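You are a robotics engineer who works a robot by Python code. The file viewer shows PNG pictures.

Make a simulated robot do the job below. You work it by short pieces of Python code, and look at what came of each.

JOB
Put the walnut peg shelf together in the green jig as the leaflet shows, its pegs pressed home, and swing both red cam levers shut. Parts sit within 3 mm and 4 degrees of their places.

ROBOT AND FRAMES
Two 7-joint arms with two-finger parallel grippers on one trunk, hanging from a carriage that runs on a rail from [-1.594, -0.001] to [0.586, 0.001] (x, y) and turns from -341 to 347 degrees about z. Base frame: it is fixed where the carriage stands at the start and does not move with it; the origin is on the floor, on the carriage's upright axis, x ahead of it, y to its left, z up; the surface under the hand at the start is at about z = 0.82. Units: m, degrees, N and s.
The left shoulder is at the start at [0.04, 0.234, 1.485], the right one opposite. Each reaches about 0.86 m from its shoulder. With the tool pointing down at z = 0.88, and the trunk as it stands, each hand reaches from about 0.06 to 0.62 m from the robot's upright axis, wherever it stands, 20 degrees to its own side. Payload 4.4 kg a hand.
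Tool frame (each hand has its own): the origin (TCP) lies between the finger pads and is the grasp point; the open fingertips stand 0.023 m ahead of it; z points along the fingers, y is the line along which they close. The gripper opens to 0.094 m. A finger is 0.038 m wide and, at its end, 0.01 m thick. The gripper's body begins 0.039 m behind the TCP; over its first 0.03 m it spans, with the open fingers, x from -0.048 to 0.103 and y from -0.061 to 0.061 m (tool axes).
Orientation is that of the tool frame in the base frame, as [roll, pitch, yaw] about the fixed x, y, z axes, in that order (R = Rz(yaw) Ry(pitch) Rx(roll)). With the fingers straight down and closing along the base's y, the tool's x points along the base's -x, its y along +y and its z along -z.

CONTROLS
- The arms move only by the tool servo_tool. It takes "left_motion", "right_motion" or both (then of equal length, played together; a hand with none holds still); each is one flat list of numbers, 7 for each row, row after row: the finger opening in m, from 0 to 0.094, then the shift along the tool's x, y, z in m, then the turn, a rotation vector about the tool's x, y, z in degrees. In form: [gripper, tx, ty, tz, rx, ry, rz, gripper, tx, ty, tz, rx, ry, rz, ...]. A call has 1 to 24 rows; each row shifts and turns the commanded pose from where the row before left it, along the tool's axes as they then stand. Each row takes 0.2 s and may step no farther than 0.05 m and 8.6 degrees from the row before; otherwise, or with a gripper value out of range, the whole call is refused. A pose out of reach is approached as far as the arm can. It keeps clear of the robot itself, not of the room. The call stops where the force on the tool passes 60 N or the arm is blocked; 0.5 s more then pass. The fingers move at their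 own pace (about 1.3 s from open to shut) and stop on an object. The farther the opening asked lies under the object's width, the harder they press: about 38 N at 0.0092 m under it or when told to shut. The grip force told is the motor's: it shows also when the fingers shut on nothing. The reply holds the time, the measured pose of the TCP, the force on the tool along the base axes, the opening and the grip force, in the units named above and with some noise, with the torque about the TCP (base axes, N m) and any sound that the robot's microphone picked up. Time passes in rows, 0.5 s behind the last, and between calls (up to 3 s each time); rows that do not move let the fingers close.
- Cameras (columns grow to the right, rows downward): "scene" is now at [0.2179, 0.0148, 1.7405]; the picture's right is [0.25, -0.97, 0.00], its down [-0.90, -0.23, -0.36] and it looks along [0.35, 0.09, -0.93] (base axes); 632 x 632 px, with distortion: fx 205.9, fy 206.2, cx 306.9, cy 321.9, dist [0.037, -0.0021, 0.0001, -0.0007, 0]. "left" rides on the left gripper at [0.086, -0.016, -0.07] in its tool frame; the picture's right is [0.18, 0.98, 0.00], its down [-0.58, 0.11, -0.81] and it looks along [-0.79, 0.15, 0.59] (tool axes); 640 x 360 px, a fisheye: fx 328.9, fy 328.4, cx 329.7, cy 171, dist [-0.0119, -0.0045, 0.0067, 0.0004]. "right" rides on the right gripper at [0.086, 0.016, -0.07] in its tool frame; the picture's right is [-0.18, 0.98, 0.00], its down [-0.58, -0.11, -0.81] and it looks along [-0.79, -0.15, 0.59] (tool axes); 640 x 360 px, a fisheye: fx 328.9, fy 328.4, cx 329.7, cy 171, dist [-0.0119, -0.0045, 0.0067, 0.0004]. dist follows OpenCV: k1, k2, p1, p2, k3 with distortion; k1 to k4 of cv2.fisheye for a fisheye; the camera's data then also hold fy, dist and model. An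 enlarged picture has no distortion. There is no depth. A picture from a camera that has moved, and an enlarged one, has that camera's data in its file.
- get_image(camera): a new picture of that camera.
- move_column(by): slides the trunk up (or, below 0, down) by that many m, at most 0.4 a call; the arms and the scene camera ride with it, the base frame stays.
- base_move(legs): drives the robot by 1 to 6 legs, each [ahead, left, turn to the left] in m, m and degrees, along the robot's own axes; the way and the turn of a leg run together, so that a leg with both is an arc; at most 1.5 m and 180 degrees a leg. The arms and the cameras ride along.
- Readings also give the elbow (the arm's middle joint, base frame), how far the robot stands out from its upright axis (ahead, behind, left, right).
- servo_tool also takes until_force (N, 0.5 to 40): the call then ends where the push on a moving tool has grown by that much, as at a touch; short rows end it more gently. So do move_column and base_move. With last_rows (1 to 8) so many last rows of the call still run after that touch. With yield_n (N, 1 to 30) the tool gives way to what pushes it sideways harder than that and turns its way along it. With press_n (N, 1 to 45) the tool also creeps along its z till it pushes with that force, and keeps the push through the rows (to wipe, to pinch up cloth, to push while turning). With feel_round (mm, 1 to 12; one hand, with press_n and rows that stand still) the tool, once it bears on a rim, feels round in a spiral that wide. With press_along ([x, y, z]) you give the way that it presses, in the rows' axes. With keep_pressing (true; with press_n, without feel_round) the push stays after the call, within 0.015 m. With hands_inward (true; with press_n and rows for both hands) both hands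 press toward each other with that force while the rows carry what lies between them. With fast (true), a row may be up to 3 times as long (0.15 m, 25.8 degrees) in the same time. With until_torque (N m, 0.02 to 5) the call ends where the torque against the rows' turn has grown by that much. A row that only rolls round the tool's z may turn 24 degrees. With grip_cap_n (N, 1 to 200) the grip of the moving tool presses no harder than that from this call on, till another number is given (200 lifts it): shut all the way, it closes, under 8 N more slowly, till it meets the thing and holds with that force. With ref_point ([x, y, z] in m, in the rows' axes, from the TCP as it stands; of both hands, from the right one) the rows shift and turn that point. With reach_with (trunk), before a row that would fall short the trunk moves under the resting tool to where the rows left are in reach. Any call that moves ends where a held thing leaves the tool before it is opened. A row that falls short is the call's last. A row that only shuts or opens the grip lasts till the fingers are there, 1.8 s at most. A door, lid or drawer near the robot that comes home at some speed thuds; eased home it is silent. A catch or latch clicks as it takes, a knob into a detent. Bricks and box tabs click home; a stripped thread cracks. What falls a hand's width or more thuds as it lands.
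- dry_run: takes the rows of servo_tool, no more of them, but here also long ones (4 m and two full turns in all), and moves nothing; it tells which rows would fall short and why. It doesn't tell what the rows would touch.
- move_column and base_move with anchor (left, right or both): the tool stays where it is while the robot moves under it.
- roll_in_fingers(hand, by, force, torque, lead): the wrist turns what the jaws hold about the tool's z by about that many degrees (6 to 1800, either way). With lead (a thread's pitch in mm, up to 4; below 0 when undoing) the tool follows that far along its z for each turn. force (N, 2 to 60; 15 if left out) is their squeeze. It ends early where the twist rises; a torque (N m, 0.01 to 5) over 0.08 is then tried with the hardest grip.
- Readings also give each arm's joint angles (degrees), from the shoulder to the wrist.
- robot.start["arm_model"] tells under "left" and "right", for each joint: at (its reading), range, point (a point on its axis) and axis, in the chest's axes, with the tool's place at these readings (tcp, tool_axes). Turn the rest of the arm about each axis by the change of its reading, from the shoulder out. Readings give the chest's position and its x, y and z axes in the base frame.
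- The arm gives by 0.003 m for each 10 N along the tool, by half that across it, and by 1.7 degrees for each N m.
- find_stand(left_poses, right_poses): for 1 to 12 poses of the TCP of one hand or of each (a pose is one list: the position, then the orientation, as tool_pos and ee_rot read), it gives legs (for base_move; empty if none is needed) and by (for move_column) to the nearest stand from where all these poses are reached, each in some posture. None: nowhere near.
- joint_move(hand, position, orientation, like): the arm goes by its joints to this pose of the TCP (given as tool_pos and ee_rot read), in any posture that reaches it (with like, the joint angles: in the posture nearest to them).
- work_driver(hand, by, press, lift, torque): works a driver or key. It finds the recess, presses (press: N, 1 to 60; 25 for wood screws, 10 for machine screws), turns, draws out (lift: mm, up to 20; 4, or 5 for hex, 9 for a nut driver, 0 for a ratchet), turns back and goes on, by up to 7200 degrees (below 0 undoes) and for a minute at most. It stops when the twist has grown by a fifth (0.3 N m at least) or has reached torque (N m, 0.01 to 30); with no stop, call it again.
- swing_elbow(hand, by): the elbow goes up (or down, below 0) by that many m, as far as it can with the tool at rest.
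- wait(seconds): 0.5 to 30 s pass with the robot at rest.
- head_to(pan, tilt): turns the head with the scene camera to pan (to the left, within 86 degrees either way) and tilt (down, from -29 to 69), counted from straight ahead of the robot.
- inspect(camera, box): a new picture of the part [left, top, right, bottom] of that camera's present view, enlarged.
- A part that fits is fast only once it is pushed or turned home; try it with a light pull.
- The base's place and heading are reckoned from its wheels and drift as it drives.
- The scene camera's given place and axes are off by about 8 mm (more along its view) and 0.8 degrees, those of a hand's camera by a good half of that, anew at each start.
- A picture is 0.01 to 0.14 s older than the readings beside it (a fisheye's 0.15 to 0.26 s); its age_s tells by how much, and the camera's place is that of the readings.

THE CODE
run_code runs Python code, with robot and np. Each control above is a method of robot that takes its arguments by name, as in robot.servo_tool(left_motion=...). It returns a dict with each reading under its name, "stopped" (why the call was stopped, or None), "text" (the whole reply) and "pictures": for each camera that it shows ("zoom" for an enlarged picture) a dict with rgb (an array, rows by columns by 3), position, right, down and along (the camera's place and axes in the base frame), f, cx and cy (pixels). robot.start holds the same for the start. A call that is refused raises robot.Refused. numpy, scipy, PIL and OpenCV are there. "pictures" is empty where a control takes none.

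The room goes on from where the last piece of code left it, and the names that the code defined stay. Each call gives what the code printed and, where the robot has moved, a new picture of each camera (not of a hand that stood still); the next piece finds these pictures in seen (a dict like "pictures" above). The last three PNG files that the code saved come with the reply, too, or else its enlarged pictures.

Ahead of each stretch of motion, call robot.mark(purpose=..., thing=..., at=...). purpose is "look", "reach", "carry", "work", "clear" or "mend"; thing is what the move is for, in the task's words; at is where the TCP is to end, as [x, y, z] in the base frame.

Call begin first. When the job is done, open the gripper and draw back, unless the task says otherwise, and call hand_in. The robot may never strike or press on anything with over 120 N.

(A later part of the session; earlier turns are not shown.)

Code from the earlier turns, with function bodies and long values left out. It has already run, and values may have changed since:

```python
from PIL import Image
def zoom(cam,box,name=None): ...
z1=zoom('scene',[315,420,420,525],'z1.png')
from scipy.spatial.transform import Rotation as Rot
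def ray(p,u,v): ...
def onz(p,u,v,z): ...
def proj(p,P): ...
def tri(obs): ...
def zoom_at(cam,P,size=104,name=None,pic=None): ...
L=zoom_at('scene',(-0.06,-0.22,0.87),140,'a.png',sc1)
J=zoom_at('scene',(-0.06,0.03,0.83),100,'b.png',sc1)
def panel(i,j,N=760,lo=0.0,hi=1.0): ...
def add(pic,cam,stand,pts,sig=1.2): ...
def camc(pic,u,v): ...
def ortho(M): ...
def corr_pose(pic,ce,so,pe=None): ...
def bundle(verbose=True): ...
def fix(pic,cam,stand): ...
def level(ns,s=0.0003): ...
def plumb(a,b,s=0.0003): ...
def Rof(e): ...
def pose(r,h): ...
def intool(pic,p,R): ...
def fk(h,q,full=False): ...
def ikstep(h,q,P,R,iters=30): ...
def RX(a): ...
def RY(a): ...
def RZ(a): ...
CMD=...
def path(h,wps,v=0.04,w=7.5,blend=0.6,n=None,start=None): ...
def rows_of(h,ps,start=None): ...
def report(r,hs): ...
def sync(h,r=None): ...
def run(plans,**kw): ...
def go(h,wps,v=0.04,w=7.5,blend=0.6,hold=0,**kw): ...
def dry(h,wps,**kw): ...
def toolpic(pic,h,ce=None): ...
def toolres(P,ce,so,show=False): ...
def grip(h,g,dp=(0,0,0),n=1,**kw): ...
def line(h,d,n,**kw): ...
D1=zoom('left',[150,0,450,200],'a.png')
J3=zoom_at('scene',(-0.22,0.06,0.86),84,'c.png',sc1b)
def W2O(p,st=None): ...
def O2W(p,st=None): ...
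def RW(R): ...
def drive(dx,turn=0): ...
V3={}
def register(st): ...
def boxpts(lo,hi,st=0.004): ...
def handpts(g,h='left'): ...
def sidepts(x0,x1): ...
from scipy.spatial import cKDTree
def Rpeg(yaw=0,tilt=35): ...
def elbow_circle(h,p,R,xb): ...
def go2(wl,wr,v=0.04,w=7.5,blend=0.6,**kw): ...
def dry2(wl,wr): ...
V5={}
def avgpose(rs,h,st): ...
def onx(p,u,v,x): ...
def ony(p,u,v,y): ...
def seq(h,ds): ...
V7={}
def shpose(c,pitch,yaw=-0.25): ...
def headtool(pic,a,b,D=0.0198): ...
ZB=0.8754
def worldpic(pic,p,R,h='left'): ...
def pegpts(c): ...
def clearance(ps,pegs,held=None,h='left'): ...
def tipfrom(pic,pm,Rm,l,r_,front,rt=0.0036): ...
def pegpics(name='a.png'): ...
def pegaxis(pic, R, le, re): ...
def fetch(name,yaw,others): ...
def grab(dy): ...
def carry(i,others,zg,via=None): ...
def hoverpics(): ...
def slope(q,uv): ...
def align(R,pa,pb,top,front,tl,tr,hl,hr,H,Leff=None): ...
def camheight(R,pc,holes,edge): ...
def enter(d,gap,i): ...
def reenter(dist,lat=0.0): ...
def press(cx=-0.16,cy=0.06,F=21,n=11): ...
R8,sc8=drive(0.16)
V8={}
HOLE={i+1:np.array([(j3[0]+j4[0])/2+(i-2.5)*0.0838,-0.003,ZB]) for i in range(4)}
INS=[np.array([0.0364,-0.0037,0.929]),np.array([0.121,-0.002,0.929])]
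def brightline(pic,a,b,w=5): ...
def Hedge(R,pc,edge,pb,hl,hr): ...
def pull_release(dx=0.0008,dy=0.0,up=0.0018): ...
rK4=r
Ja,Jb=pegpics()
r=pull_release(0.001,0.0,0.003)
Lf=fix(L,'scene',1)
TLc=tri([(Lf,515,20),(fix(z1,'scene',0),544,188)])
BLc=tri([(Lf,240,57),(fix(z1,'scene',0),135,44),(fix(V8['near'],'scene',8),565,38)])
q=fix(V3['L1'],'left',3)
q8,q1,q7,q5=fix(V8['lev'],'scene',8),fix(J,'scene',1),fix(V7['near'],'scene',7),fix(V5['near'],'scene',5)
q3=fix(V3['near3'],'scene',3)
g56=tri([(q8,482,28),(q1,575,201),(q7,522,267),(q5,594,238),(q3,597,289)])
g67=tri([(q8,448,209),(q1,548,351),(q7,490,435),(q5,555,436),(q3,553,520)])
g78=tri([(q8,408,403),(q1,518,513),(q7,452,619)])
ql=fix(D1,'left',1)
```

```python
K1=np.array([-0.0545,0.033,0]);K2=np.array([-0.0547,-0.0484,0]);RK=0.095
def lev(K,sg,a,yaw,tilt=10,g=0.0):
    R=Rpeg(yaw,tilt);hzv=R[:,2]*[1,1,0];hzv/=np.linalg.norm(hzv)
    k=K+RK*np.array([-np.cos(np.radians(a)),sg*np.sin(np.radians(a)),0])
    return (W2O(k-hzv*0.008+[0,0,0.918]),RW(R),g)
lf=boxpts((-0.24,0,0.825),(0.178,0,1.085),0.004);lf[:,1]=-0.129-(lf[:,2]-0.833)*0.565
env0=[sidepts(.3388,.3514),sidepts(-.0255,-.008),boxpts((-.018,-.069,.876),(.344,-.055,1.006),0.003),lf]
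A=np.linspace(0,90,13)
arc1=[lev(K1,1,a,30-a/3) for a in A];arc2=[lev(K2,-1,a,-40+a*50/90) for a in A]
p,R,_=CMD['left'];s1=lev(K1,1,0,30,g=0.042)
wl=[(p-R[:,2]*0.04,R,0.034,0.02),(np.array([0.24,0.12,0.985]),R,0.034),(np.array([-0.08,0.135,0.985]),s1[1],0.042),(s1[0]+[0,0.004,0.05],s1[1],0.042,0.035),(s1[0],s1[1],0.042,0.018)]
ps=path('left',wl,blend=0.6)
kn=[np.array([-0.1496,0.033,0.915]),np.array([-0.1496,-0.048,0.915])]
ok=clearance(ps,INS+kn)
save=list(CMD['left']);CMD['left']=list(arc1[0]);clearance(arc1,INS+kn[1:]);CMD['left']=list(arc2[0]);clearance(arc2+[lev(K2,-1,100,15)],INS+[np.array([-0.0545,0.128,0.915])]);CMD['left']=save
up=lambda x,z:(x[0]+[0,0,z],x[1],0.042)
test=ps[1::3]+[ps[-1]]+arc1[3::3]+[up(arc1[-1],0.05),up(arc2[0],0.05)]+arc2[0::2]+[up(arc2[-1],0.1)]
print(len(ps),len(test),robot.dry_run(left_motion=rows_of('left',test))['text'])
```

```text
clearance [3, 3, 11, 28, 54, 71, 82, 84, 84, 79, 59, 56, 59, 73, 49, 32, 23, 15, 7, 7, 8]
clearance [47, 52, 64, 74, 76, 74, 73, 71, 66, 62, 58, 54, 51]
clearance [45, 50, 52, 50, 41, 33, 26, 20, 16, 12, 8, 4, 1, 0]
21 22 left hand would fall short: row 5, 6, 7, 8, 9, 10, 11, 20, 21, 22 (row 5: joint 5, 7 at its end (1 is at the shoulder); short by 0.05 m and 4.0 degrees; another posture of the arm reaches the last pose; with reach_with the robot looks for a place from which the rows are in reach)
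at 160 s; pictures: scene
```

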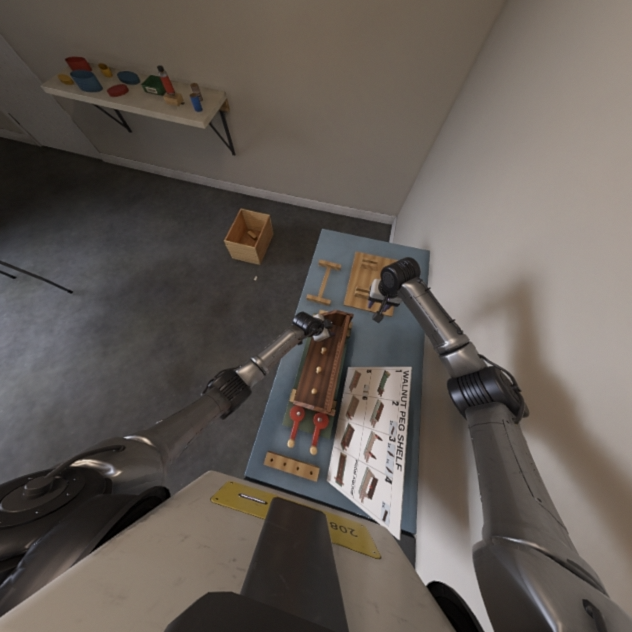

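```python
env0[1]=sidepts(-.022,-.008)
T=cKDTree(np.vstack(env0))
for a in (90,100):
    print('angle',a)
    for tilt in (-5,0,5,10):
        print(tilt,[int(1000*T.query(handpts(0.034)@lev(K2,-1,a,y,tilt)[1].T+lev(K2,-1,a,y,tilt)[0])[0].min()) for y in (-25,-20,-15,-10,-5,0,5)])
# joint check for the stand 0.22 m further back
chest=np.array([-0.24-0.22,0,1.484]);qj=np.array([20,35,-55,95,-125,60,130.])
for x in [lev(K1,1,0,10,5),lev(K1,1,45,0,5),lev(K1,1,90,-10,5),lev(K2,-1,0,-45,5),lev(K2,-1,45,-28,5),lev(K2,-1,90,-12,5)]:
    qj,e=ikstep('left',qj,x[0]-chest,x[1]);print(np.round(qj),round(e,4))
```

```text
angle 90
-5 [0, 0, 1, 0, 0, 0, 0]
code94:4: RuntimeWarning: invalid value encountered in divide
  R=Rpeg(yaw,tilt);hzv=R[:,2]*[1,1,0];hzv/=np.linalg.norm(hzv)
Traceback (most recent call last):
  File "code95", line 7, in <module>
    print(tilt,[int(1000*T.query(handpts(0.034)@lev(K2,-1,a,y,tilt)[1].T+lev(K2,-1,a,y,tilt)[0])[0].min()) for y in (-25,-20,-15,-10,-5,0,5)])
                         ~~~~~~~^^^^^^^^^^^^^^^^^^^^^^^^^^^^^^^^^^^^^^^^^^^^^^^^^^^^^^^^^^^^^^^^
ValueError: 'x' must be finite, check for nan or inf values
at 160 s; pictures: none, as the robot has not moved
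```

```python
def lev(K,sg,a,yaw,tilt=5,g=0.0):
    R=Rpeg(yaw,tilt);b=R[:,0]*[1,1,0];b/=np.linalg.norm(b)
    k=K+RK*np.array([-np.cos(np.radians(a)),sg*np.sin(np.radians(a)),0])
    return (W2O(k+b*0.009+[0,0,0.92]),RW(R),g)
for a in (90,100):
    print('angle',a)
    for tilt in (0,5,10):
        print(tilt,[int(1000*T.query(handpts(0.032)@lev(K2,-1,a,y,tilt)[1].T+lev(K2,-1,a,y,tilt)[0])[0].min()) for y in (-25,-20,-15,-10,-5,0,5)])
chest=np.array([-0.24-0.22,0,1.484]);qj=np.array([20,35,-55,95,-125,60,130.])
for x in [lev(K1,1,0,10,5),lev(K1,1,45,0,5),lev(K1,1,90,-10,5),lev(K2,-1,0,-45,5),lev(K2,-1,45,-28,5),lev(K2,-1,90,-8,5)]:
    qj,e=ikstep('left',qj,x[0]-chest,x[1]);print(np.round(qj),round(e,4))
```

```text
angle 90
0 [0, 0, 1, 6, 8, 10, 8]
5 [0, 0, 0, 5, 7, 9, 7]
10 [0, 0, 0, 4, 6, 8, 5]
angle 100
0 [0, 0, 0, 0, 5, 11, 9]
5 [0, 0, 0, 0, 4, 10, 8]
10 [0, 0, 0, 0, 4, 7, 4]
[  15.   20.  -65.   96. -156.   80.  162.] 0.0
[  18.   28.  -64.   97. -148.   76.  148.] 0.0
[  26.   28.  -65.   87. -139.   73.  131.] 0.0
[  29.   10.  -80.   84. -145.   79.  118.] 0.0
[  28.   -1.  -76.   72. -149.   78.  131.] 0.0
[  32.  -10.  -68.   55. -150.   73.  141.] 0.0
at 160 s; pictures: none, as the robot has not moved
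```

```python
p,R,_=CMD['left'];s1=lev(K1,1,0,5,10,g=0.042)
wl=[(p-R[:,2]*0.04,R,0.034,0.02),(np.array([0.235,0.105,0.985]),Rpeg(22,30),0.034),(np.array([0.10,0.125,0.985]),s1[1],0.042)]
ps=path('left',wl,blend=0.6)
assert clearance(ps,INS)>=3
dry('left',wl)
robot.mark(purpose="reach",thing="front red cam lever",at=list(map(float,s1[0])))
r=run({'left':ps})
V8['far2']=zoom_at('scene',(0.22,-0.01,0.90),90,None,sc8)
R9,sc9=drive(-0.22)
V9={}
V9['near']=zoom_at('scene',(-0.06,-0.02,0.88),90,'a.png',sc9)
V9['far']=zoom_at('scene',(0.24,-0.01,0.90),70,'b.png',sc9)
Image.fromarray(V8['far2']['rgb']).save('c.png')
```

```text
clearance [3, 3, 9, 27, 44, 61, 77, 83, 91, 96]
10 every row is in reach
left [0.1    0.1266 0.9831] [-179.9, 10.4, 95.1] err mm [ 0.   1.6 -1.9] deg [-0.41  0.06  0.02] F [-0.5, 0.2, 0.7] M [0.0, 0.01, 0.01] w 0.0421 0.1 q [6.8, 26.6, -43.7, 108.6, -149.6, 86.1, 141.5] elbow [-0.1355, 0.3858, 1.1474]
t 162.7 out [0.649, 0.094, 0.462, 0.427] {"left joints allow a turn about the tool's z of": [360.0, -50.0]}
left [-0.1167  0.1243  0.982 ] [-179.8, 10.5, 95.1] err mm [ 0.9  0.  -3. ] deg [-0.52  0.15  0.07] F [-0.9, 0.0, -0.6] M [-0.02, 0.02, -0.02] w 0.0421 0.1 q [6.9, 26.5, -43.7, 108.5, -149.5, 86.1, 141.5] elbow [-0.3522, 0.3832, 1.1472]
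right [ 0.142  -0.1423  1.1215] [-179.7, -0.1, 179.9] err mm [ 1.7 -0.7  1.5] deg [-0.3   0.3  -0.25] F [-0.8, 0.5, 0.3] M [0.01, 0.02, -0.01] w 0.0399 0.1 q [52.3, 20.9, -58.0, 74.0, 52.0, -94.2, 42.1] elbow [-0.1154, -0.339, 1.2796]
t 164.7 out [0.649, 0.094, 0.461, 0.428] {}
[-0.4501, -0.0044, 0.4] stand 9 turned -0.07086561305376587
at 165 s; pictures: scene, right, left, a.png, b.png, c.png
```

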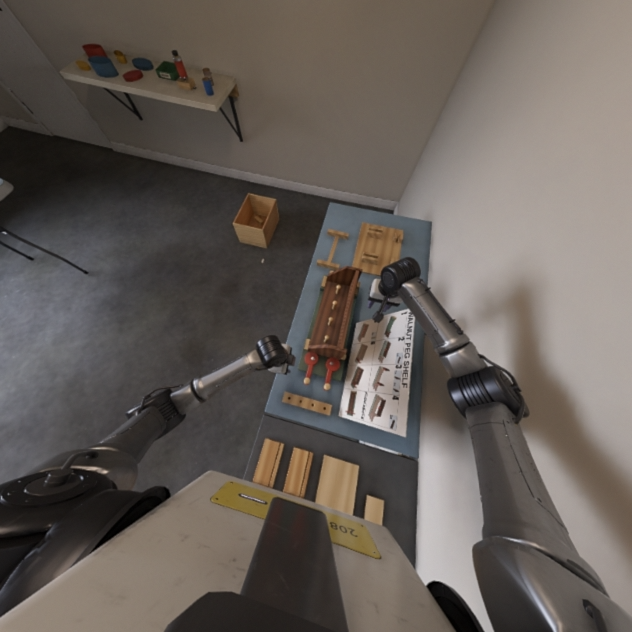

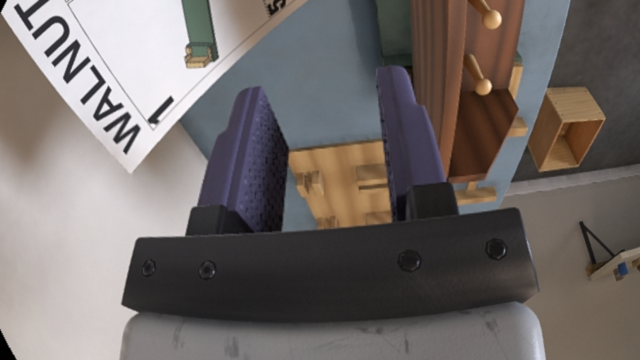

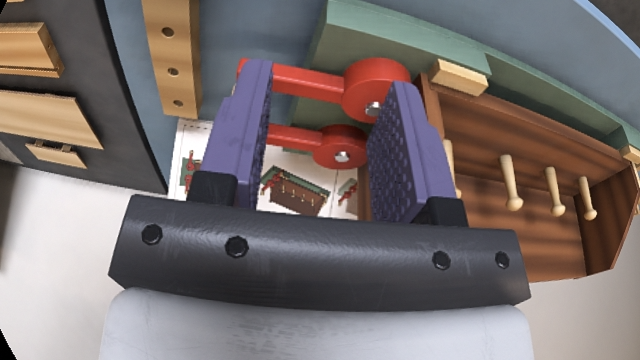

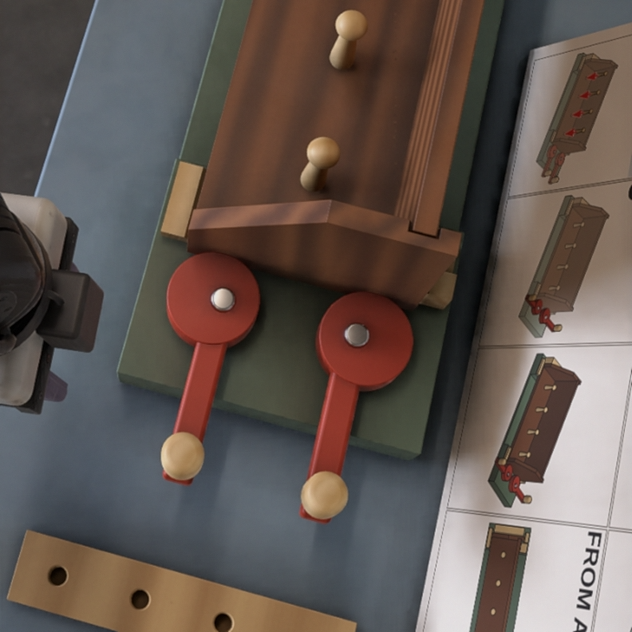

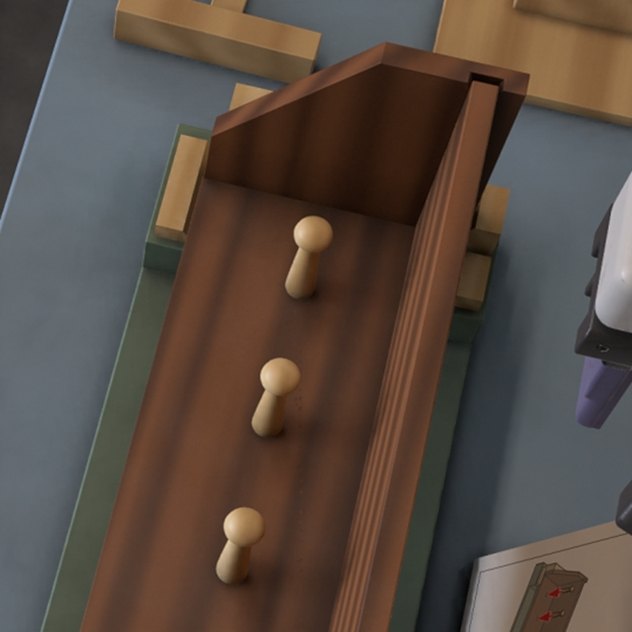

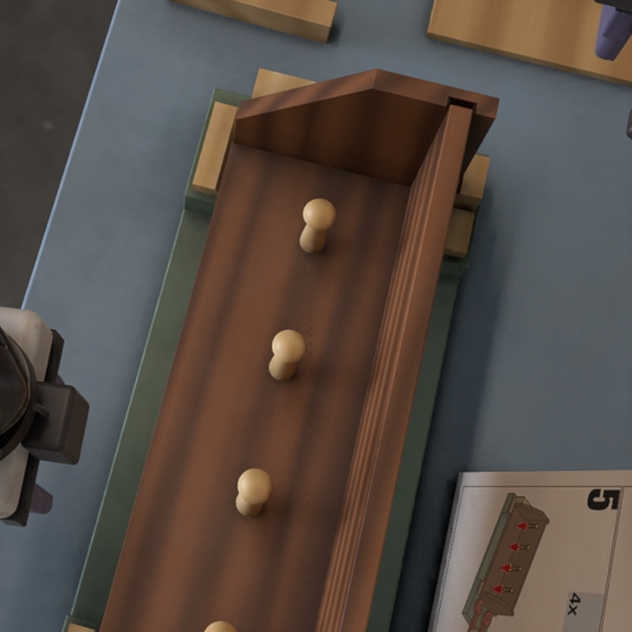

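```python
add(V9['near'],'scene',9,dict(K1=(223,299),K2=(356.5,335),Q3=(117,373),Q1=(178,159)))
add(V9['far'],'scene',9,dict(F1=(236,84),G1=(179,124),A1=(182,135),A2=(155,225),B1=(509,190)))
register(9)
qa,qb,qc=fix(V9['near'],'scene',9),fix(V9['far'],'scene',9),fix(V8['far2'],'scene',8)
for n,ob,bs in ((1,[(qa,323,152.5),(fix(V8['lev'],'scene',8),269.5,18)],(qa,313.5,179)),(2,[(qb,244,525.5),(qc,254.5,485.5),(qa,351,25)],(qc,249.5,502.5)),(3,[(qb,280,376.5),(qc,288.5,346)],(qc,282,367.5)),(4,[(qb,313.5,233),(qc,319.5,214)],(qc,312.5,240))):
    X,e=tri(ob);print(n,X,e,'base',onz(*bs,ZB+0.0035),[onz(*o,0.9285)[:2] for o in ob])
CMD['left'][0]=CMD['left'][0]+[0.0003,0.0005,-0.002];CMD['left'][1]=Rot.from_rotvec([-0.5,0.15,0],degrees=True).as_matrix()@CMD['left'][1]
A=np.linspace(0,90,13)
arc1=[lev(K1,1,a,5-a/9,10) for a in A];arc2=[lev(K2,-1,a,-45+a/2,5) for a in A]
s1=lev(K1,1,0,5,10,g=0.042)
wl=[(s1[0]+[0,0.008,0.042],s1[1],0.042,0.03),(s1[0],s1[1],0.042,0.018)]
ps=path('left',wl,blend=0.4);ps+=[ps[-1]]
ok=clearance(ps,INS+kn)
test=[ps[2],ps[-1]]+arc1[3::3]+[up(arc1[-1],0.05),up(arc2[0],0.05)]+arc2[0::2]+[up(arc2[-1],0.1)]
tx=robot.dry_run(left_motion=rows_of('left',test))['text'];print(tx)
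if 'every row' in tx and ok>=4:
    r=run({'left':ps})
    E1=zoom('left',[150,20,500,200],'a.png')
```

```text
stand 9 [ 0.46  0.23 -0.  ] rms 0.6 {}
1 [ 0.0363 -0.0036  0.9291] [0.3, 0.3] base [ 0.0346 -0.0028  0.8789] [array([ 0.0365, -0.0033]), array([ 0.0364, -0.0039])]
2 [ 0.1202 -0.002   0.9292] [0.2, 0.0, 0.2] base [ 0.1183 -0.0029  0.8789] [array([ 0.1207, -0.0021]), array([ 0.1203, -0.002 ]), array([ 0.1203, -0.0018])]
3 [ 0.2025 -0.0023  0.9283] [0.1, 0.1] base [ 0.2017 -0.003   0.8789] [array([ 0.2024, -0.0022]), array([ 0.2024, -0.0024])]
4 [ 0.285  -0.0019  0.9304] [0.1, 0.1] base [ 0.286  -0.0029  0.8789] [array([ 0.2862, -0.0018]), array([ 0.2857, -0.002 ])]
clearance [62, 40, 24, 17, 11, 11, 10, 10]
every row is in reach
left [-0.1497  0.042   0.9197] [-179.7, 10.0, 95.1] err mm [ 1.   0.3 -0.3] deg [-0.03  0.29  0.04] F [0.6, -0.3, 1.1] M [0.02, 0.0, 0.0] w 0.0421 0.1 q [5.0, 15.9, -50.6, 97.1, -160.1, 79.9, 144.5] elbow [-0.3663, 0.3121, 1.1222]
t 166.4 out [0.649, 0.094, 0.39, 0.428] {"left joints allow a turn about the tool's z of": [360.0, -30.0]}
at 166 s; pictures: scene, left, a.png
```

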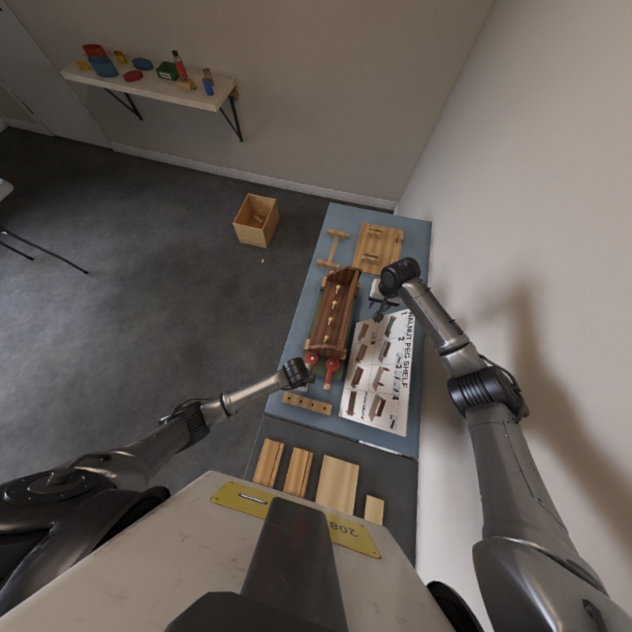

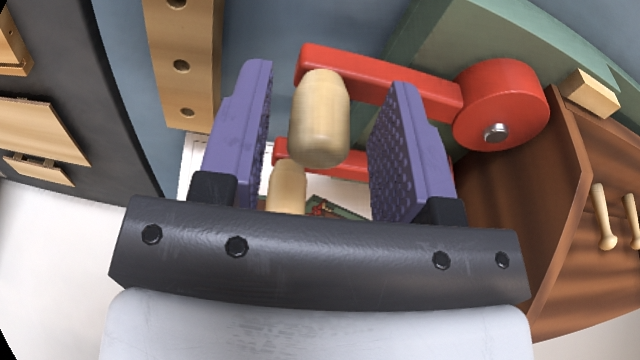

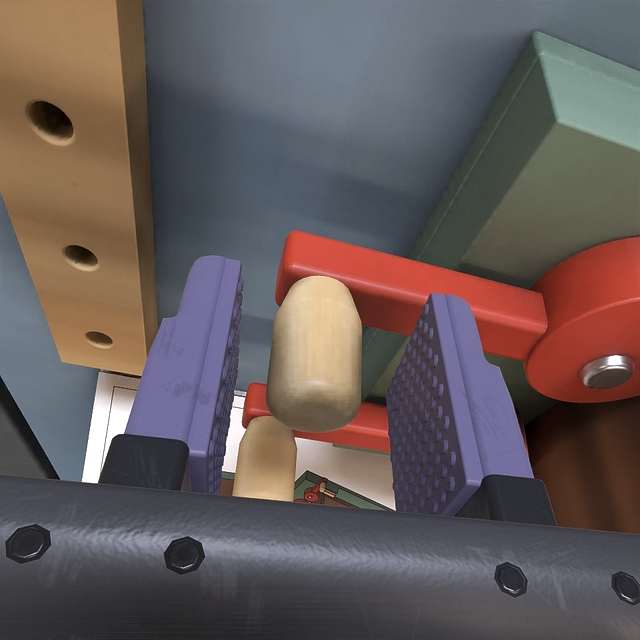

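```python
r=grip('left',0.0,dp=(-0.0008,0,0),grip_cap_n=14)
assert 0.017<r['left_width']<0.027
robot.mark(purpose="work",thing="front red cam lever",at=list(map(float,arc1[-1][0])))
r=run({'left':arc1[1:]+[arc1[-1]]*2},until_force=20)
if r['stopped']: sync('left')
def levang(K,sg,r):
    p,R=pose(r,'left');b=R[:,0]*[1,1,0];k=O2W(p-b/np.linalg.norm(b)*0.009)-K;return np.degrees(np.arctan2(sg*k[1],-k[0])),np.hypot(k[0],k[1])
print(levang(K1,1,r))
E1=zoom('left',[150,20,500,200],'a.png')
V9['n2']=zoom_at('scene',(-0.06,0.02,0.88),90,'b.png',sc9)
```

```text
left [-0.1509  0.0412  0.9201] [-180.0, 10.1, 95.0] err mm [ 0.6 -0.5  0.1] deg [-0.1  -0.01 -0.  ] F [-1.3, 0.3, 0.2] M [0.0, 0.0, 0.01] w 0.0233 11.5 q [4.8, 16.0, -50.7, 97.2, -160.5, 79.6, 144.6] elbow [-0.3649, 0.3142, 1.1201]
t 168.4 out [0.649, 0.094, 0.39, 0.428] {"left joints allow a turn about the tool's z of": [360.0, -30.0]}
left [-0.0539  0.1382  0.9184] [-179.8, 10.0, 84.6] err mm [ 0.3  1.5 -1.6] deg [ 0.02  0.2  -0.44] F [-4.1, 3.1, 1.1] M [-0.04, 0.03, -0.22] w 0.0237 12.8 q [15.6, 23.6, -47.2, 87.4, -143.8, 76.4, 123.9] elbow [-0.3002, 0.3625, 1.1523]
t 175.0 out [0.649, 0.094, 0.447, 0.427] {'left_mean force': [-3.54, 2.77, 1.53], 'right_mean force': [0.39, 0.04, 0.13], "left joints allow a turn about the tool's z of": [350.0, -70.0]}
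(np.float64(90.12962496430364), np.float64(0.09647925001763735))
at 175 s; pictures: scene, left, a.png, b.png
```

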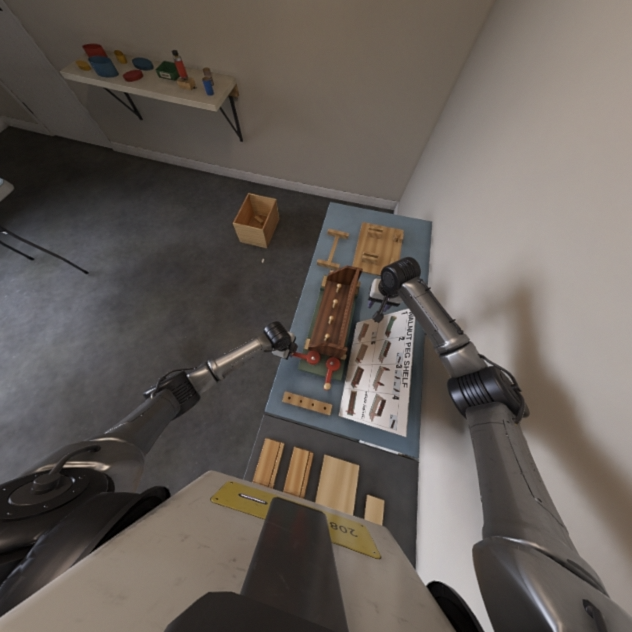

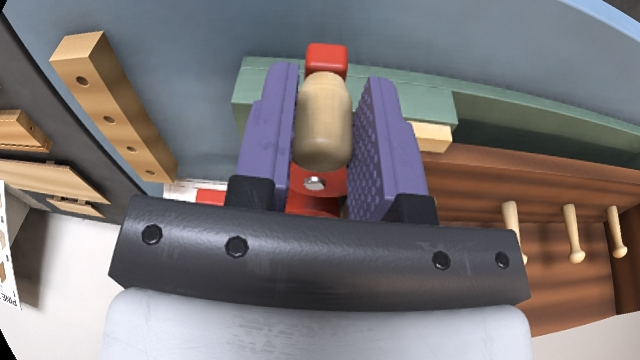

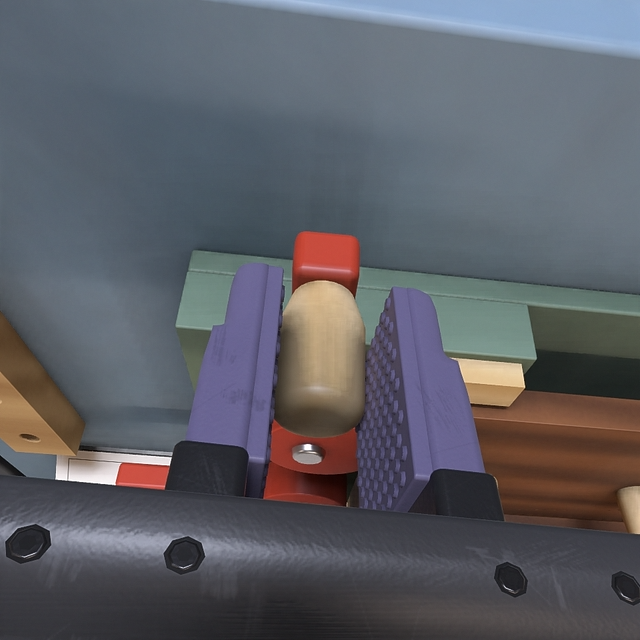

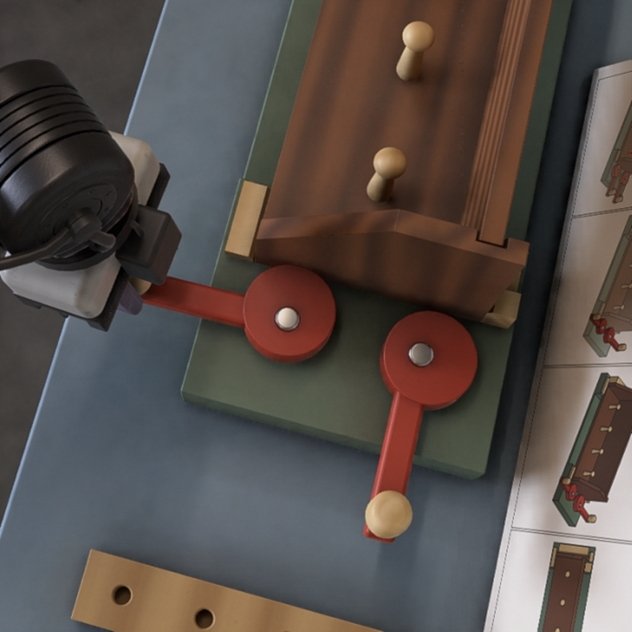

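```python
q=fix(V9['n2'],'scene',9)
a_=(onz(q,166,277,0.881)+onz(q,158,305,0.881))/2;k_=onz(q,287.5,319,0.8857);d=a_-k_;print(k_,np.degrees(np.arctan2(d[1],-d[0])))
r=run({'left':[lev(K1,1,a,-5-(a-90),10) for a in (91.5,93,94.5,96,96,96)]},until_force=7)
if r['stopped']: sync('left')
print(levang(K1,1,r))
V9['n2']=zoom_at('scene',(-0.05,0.04,0.88),60,'b.png',sc9)
```

```text
[-0.0541  0.0327  0.8857] 88.47913789267727
STOPPED: stopped in row 3 (left hand): the force on the tool changed by as much as was asked; the commanded pose now lies on the row's line, as far along as the tool got
left [-0.0537  0.1378  0.9187] [-179.6, 9.8, 82.2] err mm [-10.4   1.7  -1.3] deg [0.26 0.36 3.13] F [-4.4, 1.1, 1.3] M [-0.03, 0.04, -0.06] w 0.0237 12.2 q [16.4, 23.6, -47.9, 86.8, -143.3, 76.7, 121.9] elbow [-0.2972, 0.3642, 1.1531]
t 176.2 out [0.649, 0.094, 0.446, 0.427] {"left joints allow a turn about the tool's z of": [340.0, -70.0], 'stopped in row 3 (left hand)': "the force on the tool changed by as much as was asked; the commanded pose now lies on the row's line, as far along as the tool got"}
(np.float64(90.02609651907693), np.float64(0.0961223531980758))
at 176 s; pictures: scene, b.png
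```

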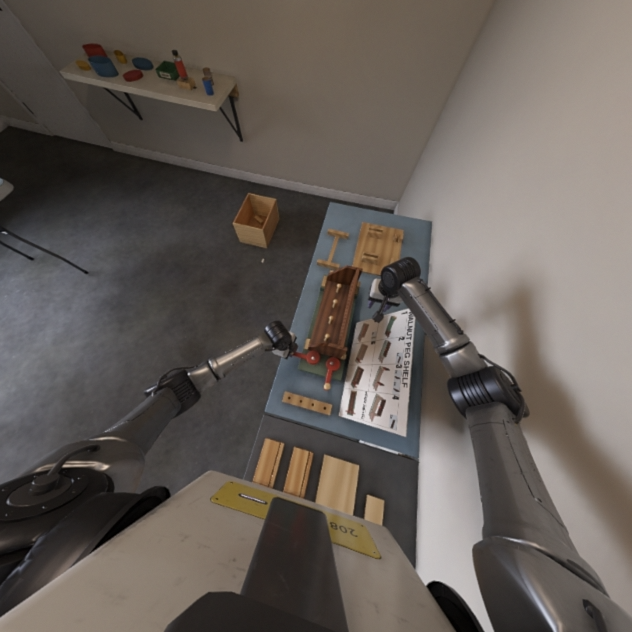

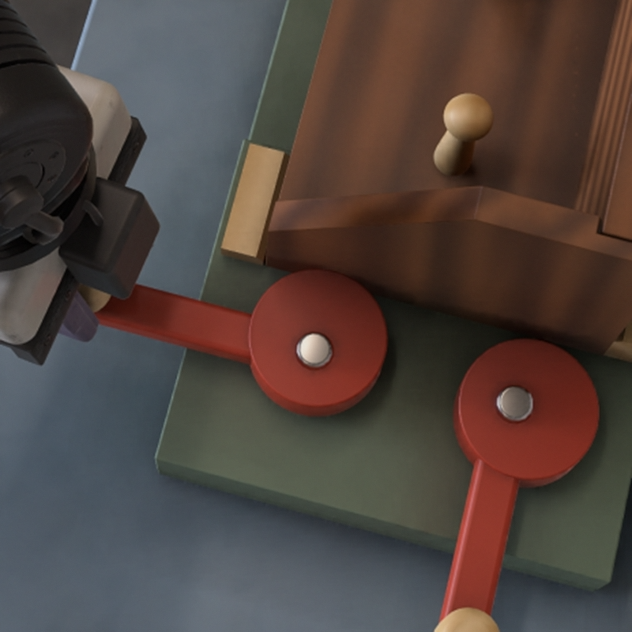

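```python
p,R,_=CMD['left'];s2=lev(K2,-1,0,-45,5,g=0.042)
wl=[(p+[0,0,0.042],R,0.042,0.022),(s2[0]+[0,0.004,0.045],s2[1],0.042,0.035),(s2[0],s2[1],0.042,0.018)]
ps=path('left',wl,blend=0.4);ps+=[ps[-1]]
kn=[np.array([-0.0545,0.128,0.915]),np.array([-0.1496,-0.048,0.915])]
ok=clearance(ps,INS+kn);dry('left',wl)
assert ok>=4
robot.mark(purpose="clear",thing="front red cam lever",at=list(map(float,wl[0][0])))
r=grip('left',0.042)
robot.mark(purpose="reach",thing="rear red cam lever",at=list(map(float,s2[0])))
r=run({'left':ps})
E1=zoom('left',[150,20,500,200],'a.png')
V9['n3']=zoom_at('scene',(-0.05,0.03,0.88),80,'b.png',sc9)
V9['far2']=zoom_at('scene',(0.24,-0.01,0.90),70,'c.png',sc9)
```

```text
clearance [10, 10, 11, 12, 26, 34, 39, 22, 15, 7, 7, 8, 8]
12 every row is in reach
left [-0.0534  0.138   0.9188] [-179.6, 9.8, 82.2] err mm [0.3 0.2 0.1] deg [0. 0. 0.] F [0.1, 0.5, -1.0] M [-0.02, 0.01, 0.03] w 0.0425 0.0 q [16.4, 23.6, -47.9, 86.9, -143.2, 76.7, 121.9] elbow [-0.2964, 0.3627, 1.1488]
t 177.8 out [0.649, 0.094, 0.447, 0.428] {'left_mean force': [-0.94, -0.15, 0.16], 'right_mean force': [-0.1, -0.3, -0.08], "left joints allow a turn about the tool's z of": [340.0, -70.0]}
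left [-0.1429 -0.0421  0.9194] [179.5, 4.9, 45.0] err mm [ 0.9  0.2 -0.6] deg [-0.28 -0.42  0.04] F [0.0, -0.2, -0.7] M [0.02, 0.0, 0.01] w 0.0425 0.0 q [22.6, 8.7, -73.0, 85.0, -151.3, 81.8, 113.0] elbow [-0.2624, 0.2642, 1.1436]
t 180.7 out [0.649, 0.094, 0.333, 0.428] {"left joints allow a turn about the tool's z of": [330.0, -70.0]}
at 181 s; pictures: scene, left, a.png, b.png, c.png
```

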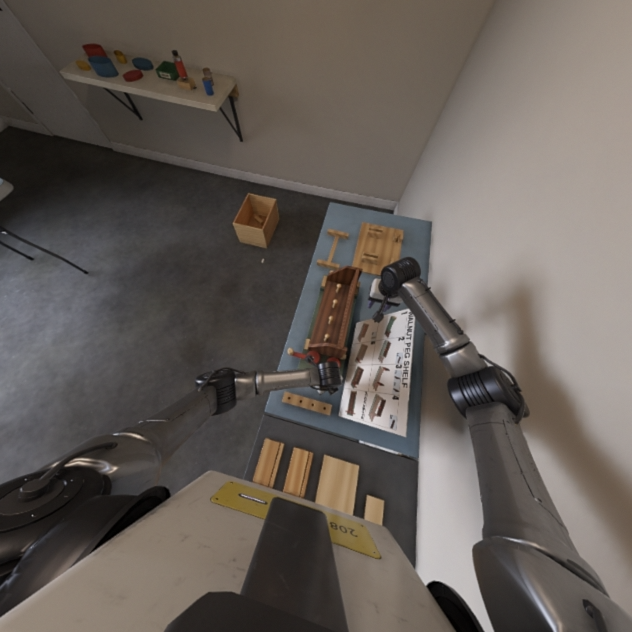

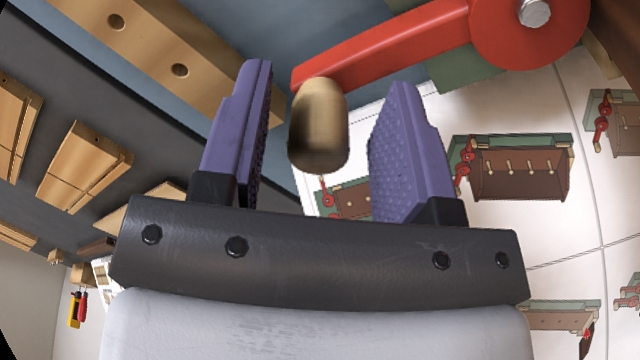

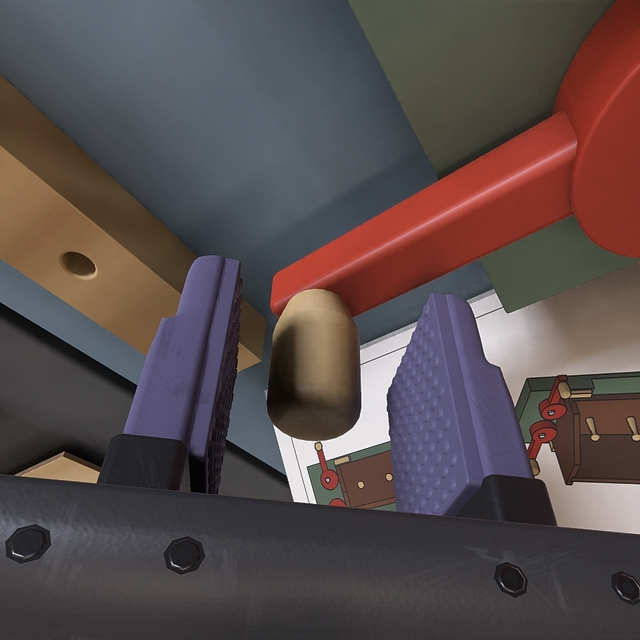

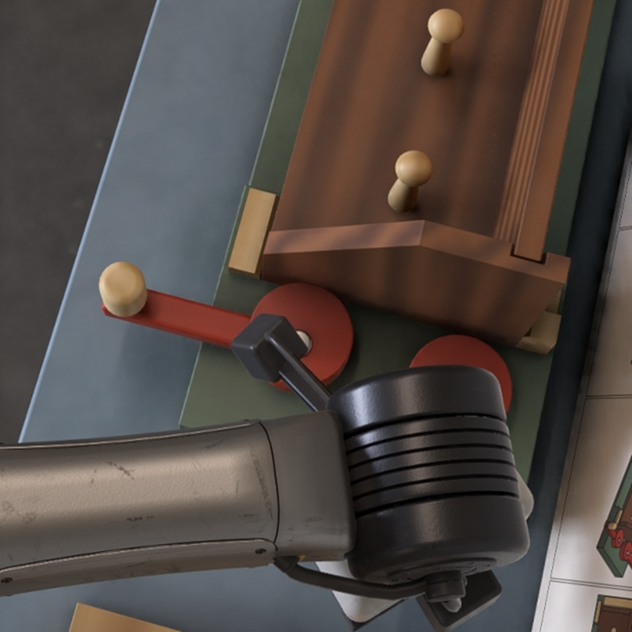

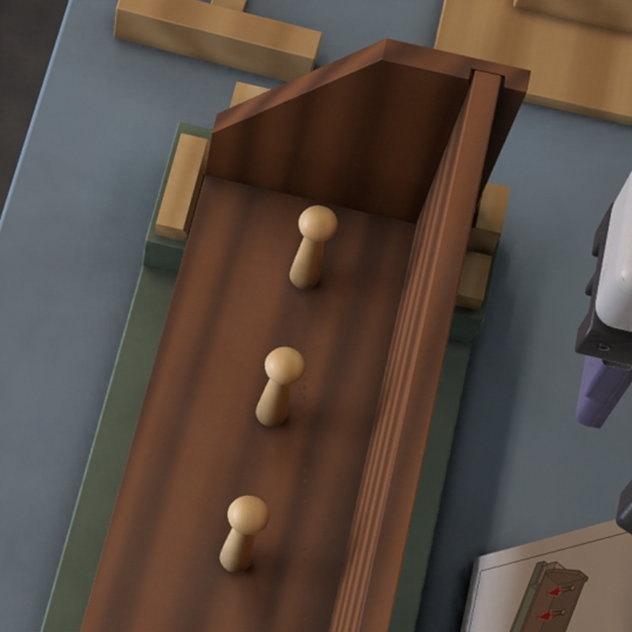

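```python
LB0=zoom_at('scene',(-0.03,-0.2,0.93),150,None,sc9)
r=grip('left',0.0,dp=(-0.0006,0.0003,0),grip_cap_n=14)
assert 0.017<r['left_width']<0.027
robot.mark(purpose="work",thing="rear red cam lever",at=list(map(float,arc2[-1][0])))
r=run({'left':[lev(K2,-1,a,-45+a/2,5) for a in np.linspace(0,55,9)[1:]]},until_force=15)
if r['stopped']: sync('left')
print(levang(K2,-1,r))
E1=zoom('left',[200,10,450,150],'a.png')
```

```text
left [-0.1433 -0.0419  0.9193] [179.6, 4.9, 44.9] err mm [ 1.1  0.1 -0.7] deg [-0.21 -0.35 -0.07] F [-2.3, -0.3, 0.2] M [-0.04, -0.02, -0.03] w 0.0234 11.9 q [22.6, 8.7, -73.0, 85.0, -151.2, 81.9, 112.9] elbow [-0.2624, 0.2642, 1.1436]
t 182.7 out [0.649, 0.094, 0.333, 0.428] {"left joints allow a turn about the tool's z of": [330.0, -70.0]}
left [-0.1074 -0.1189  0.9213] [179.9, 5.3, 72.7] err mm [-0.5 -1.   1.3] deg [-0.32 -0.01  0.2 ] F [-2.6, -3.4, 1.4] M [0.01, 0.09, 0.09] w 0.0235 12.6 q [28.6, -2.9, -75.7, 69.1, -149.3, 76.6, 140.8] elbow [-0.2293, 0.1848, 1.1668]
t 186.6 out [0.649, 0.094, 0.294, 0.428] {"left joints allow a turn about the tool's z of": [340.0, -40.0]}
(np.float64(55.13717873334297), np.float64(0.09609683866166638))
at 187 s; pictures: scene, left, a.png
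```

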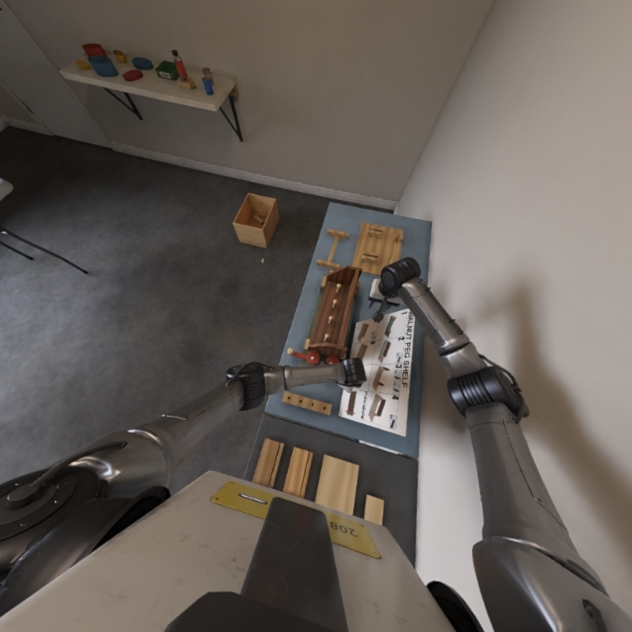

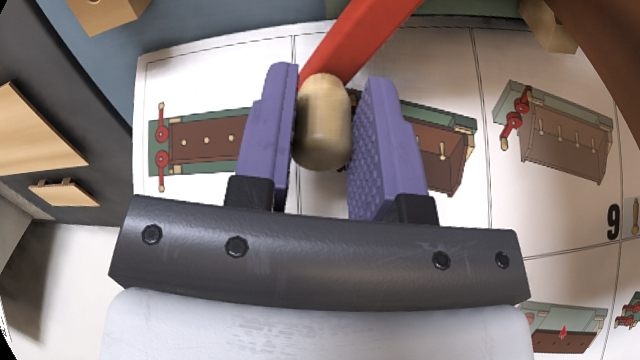

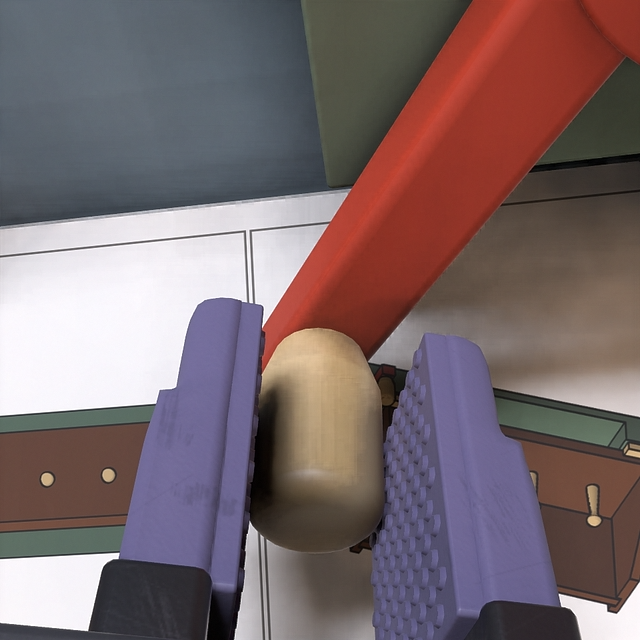

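```python
r=run({'left':[lev(K2,-1,a,min(0,-45+a/2),5) for a in list(np.linspace(55,90,12)[1:])+[91.5,93,94.5,96]]},until_force=6)
if r['stopped']: sync('left')
print(levang(K2,-1,r))
E1=zoom('left',[200,10,450,150],'a.png')
LB1=zoom_at('scene',(-0.03,-0.2,0.93),150,None,sc9)
Image.fromarray(np.hstack([LB0['rgb'],LB1['rgb']])).save('b.png')
```

```text
STOPPED: stopped in row 14 (left hand): the force on the tool changed by as much as was asked; the commanded pose now lies on the row's line, as far along as the tool got
left [-0.0537 -0.1361  0.9216] [179.9, 5.4, 89.7] err mm [-8.5 -2.   1.6] deg [-0.4 -0.1 -0.3] F [-3.9, -1.2, 0.2] M [-0.01, 0.06, -0.09] w 0.0235 12.4 q [31.2, -9.3, -69.6, 56.2, -150.7, 72.9, 150.0] elbow [-0.2156, 0.1459, 1.1786]
t 190.0 out [0.648, 0.094, 0.3, 0.428] {"left joints allow a turn about the tool's z of": [340.0, -20.0], 'stopped in row 14 (left hand)': "the force on the tool changed by as much as was asked; the commanded pose now lies on the row's line, as far along as the tool got"}
(np.float64(90.83013599596373), np.float64(0.09647101498798567))
at 190 s; pictures: scene, left, a.png, b.png
```

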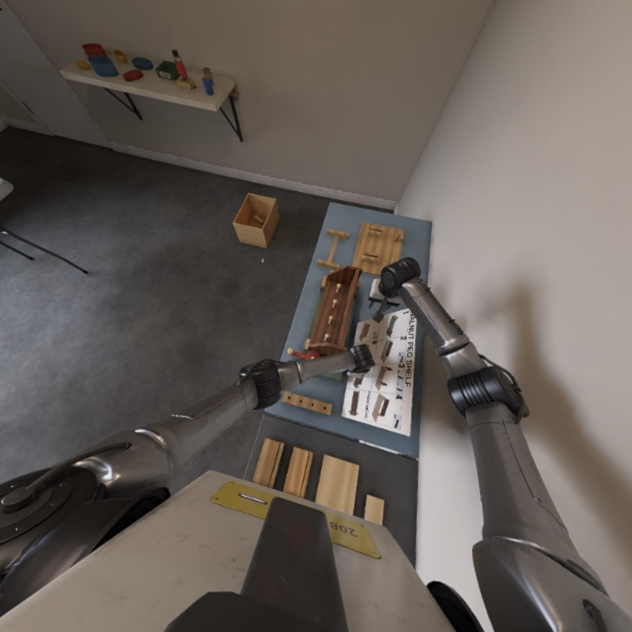

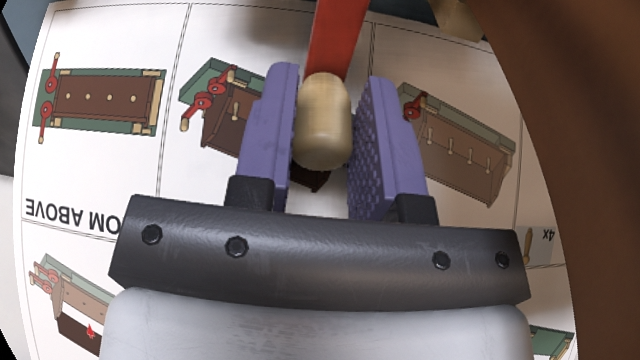

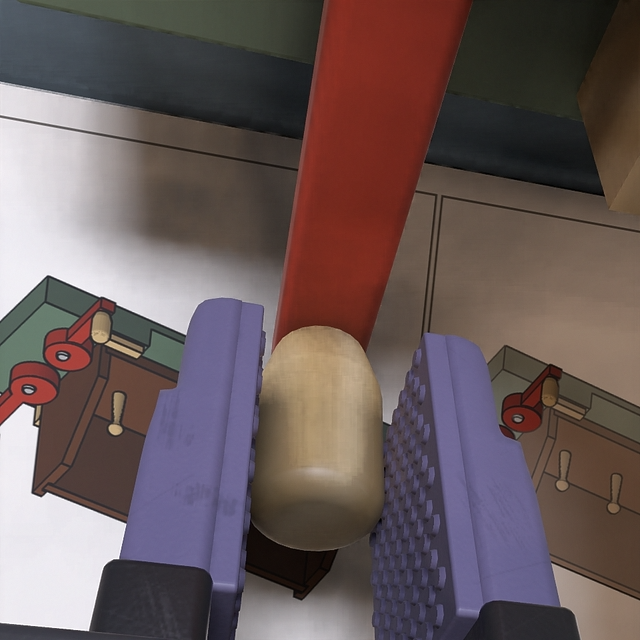

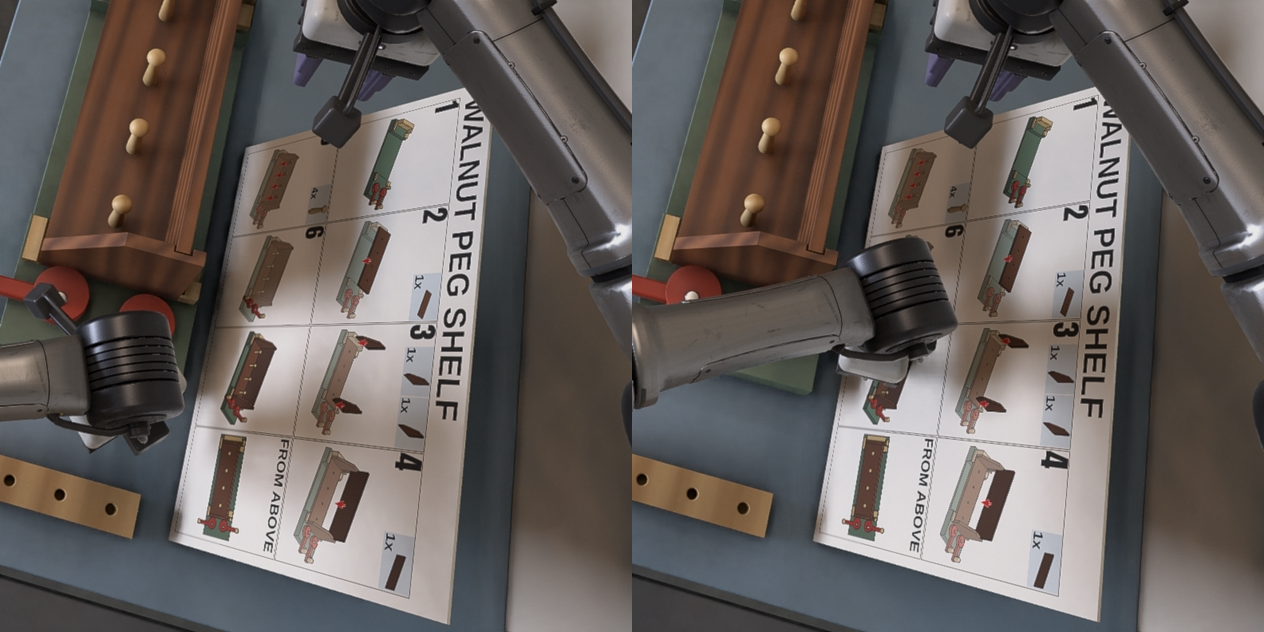

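```python
p,R,_=CMD['left'];end=np.array([-0.10,0.22,1.06])
wl=[(p+[0,0,0.042],R,0.038,0.02),(p+[-0.065,0.01,0.10],R,0.038,0.035),(end,Rpeg(5,25),0.06)]
ps=path('left',wl,blend=0.4);ps+=[ps[-1]]
ok=clearance(ps,INS+[np.array([-0.0545,0.128,0.915]),np.array([-0.054,-0.1434,0.915])]);dry('left',wl)
assert ok>=5
robot.mark(purpose="clear",thing="rear red cam lever",at=list(map(float,end)))
r=grip('left',0.038,grip_cap_n=200)
r=run({'left':ps})
F1_=zoom_at('scene',(-0.02,-0.01,0.89),96,'a.png',sc9)
F2_=zoom_at('scene',(0.24,-0.01,0.90),70,'b.png',sc9)
```

```text
clearance [9, 9, 11, 21, 37, 49, 49, 47, 46, 48, 69, 96, 101, 117, 132, 137]
15 every row is in reach
left [-0.0516 -0.1356  0.9214] [179.4, 5.4, 89.6] err mm [ 2.1  0.5 -0.2] deg [-0.   -0.5  -0.05] F [-0.5, 0.4, 0.0] M [0.03, 0.02, 0.02] w 0.0387 0.0 q [31.2, -9.2, -69.7, 56.5, -151.1, 73.0, 150.3] elbow [-0.2176, 0.1456, 1.1766]
t 190.8 out [0.649, 0.094, 0.3, 0.428] {'left_mean force': [-1.77, -0.74, -1.26], 'right_mean force': [-0.01, 0.18, 0.01], "left joints allow a turn about the tool's z of": [340.0, -20.0]}
left [-0.1015  0.2198  1.0604] [179.7, 24.9, 95.2] err mm [-1.5 -0.2  0.4] deg [ 0.12 -0.26  0.33] F [-0.2, 0.2, 0.6] M [0.0, -0.02, 0.0] w 0.0595 0.2 q [13.6, 52.1, -45.5, 117.7, -119.6, 66.4, 140.2] elbow [-0.3376, 0.5164, 1.2496]
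t 194.5 out [0.649, 0.094, 0.599, 0.428] {"left joints allow a turn about the tool's z of": [330.0, -80.0]}
at 194 s; pictures: scene, left, a.png, b.png
```

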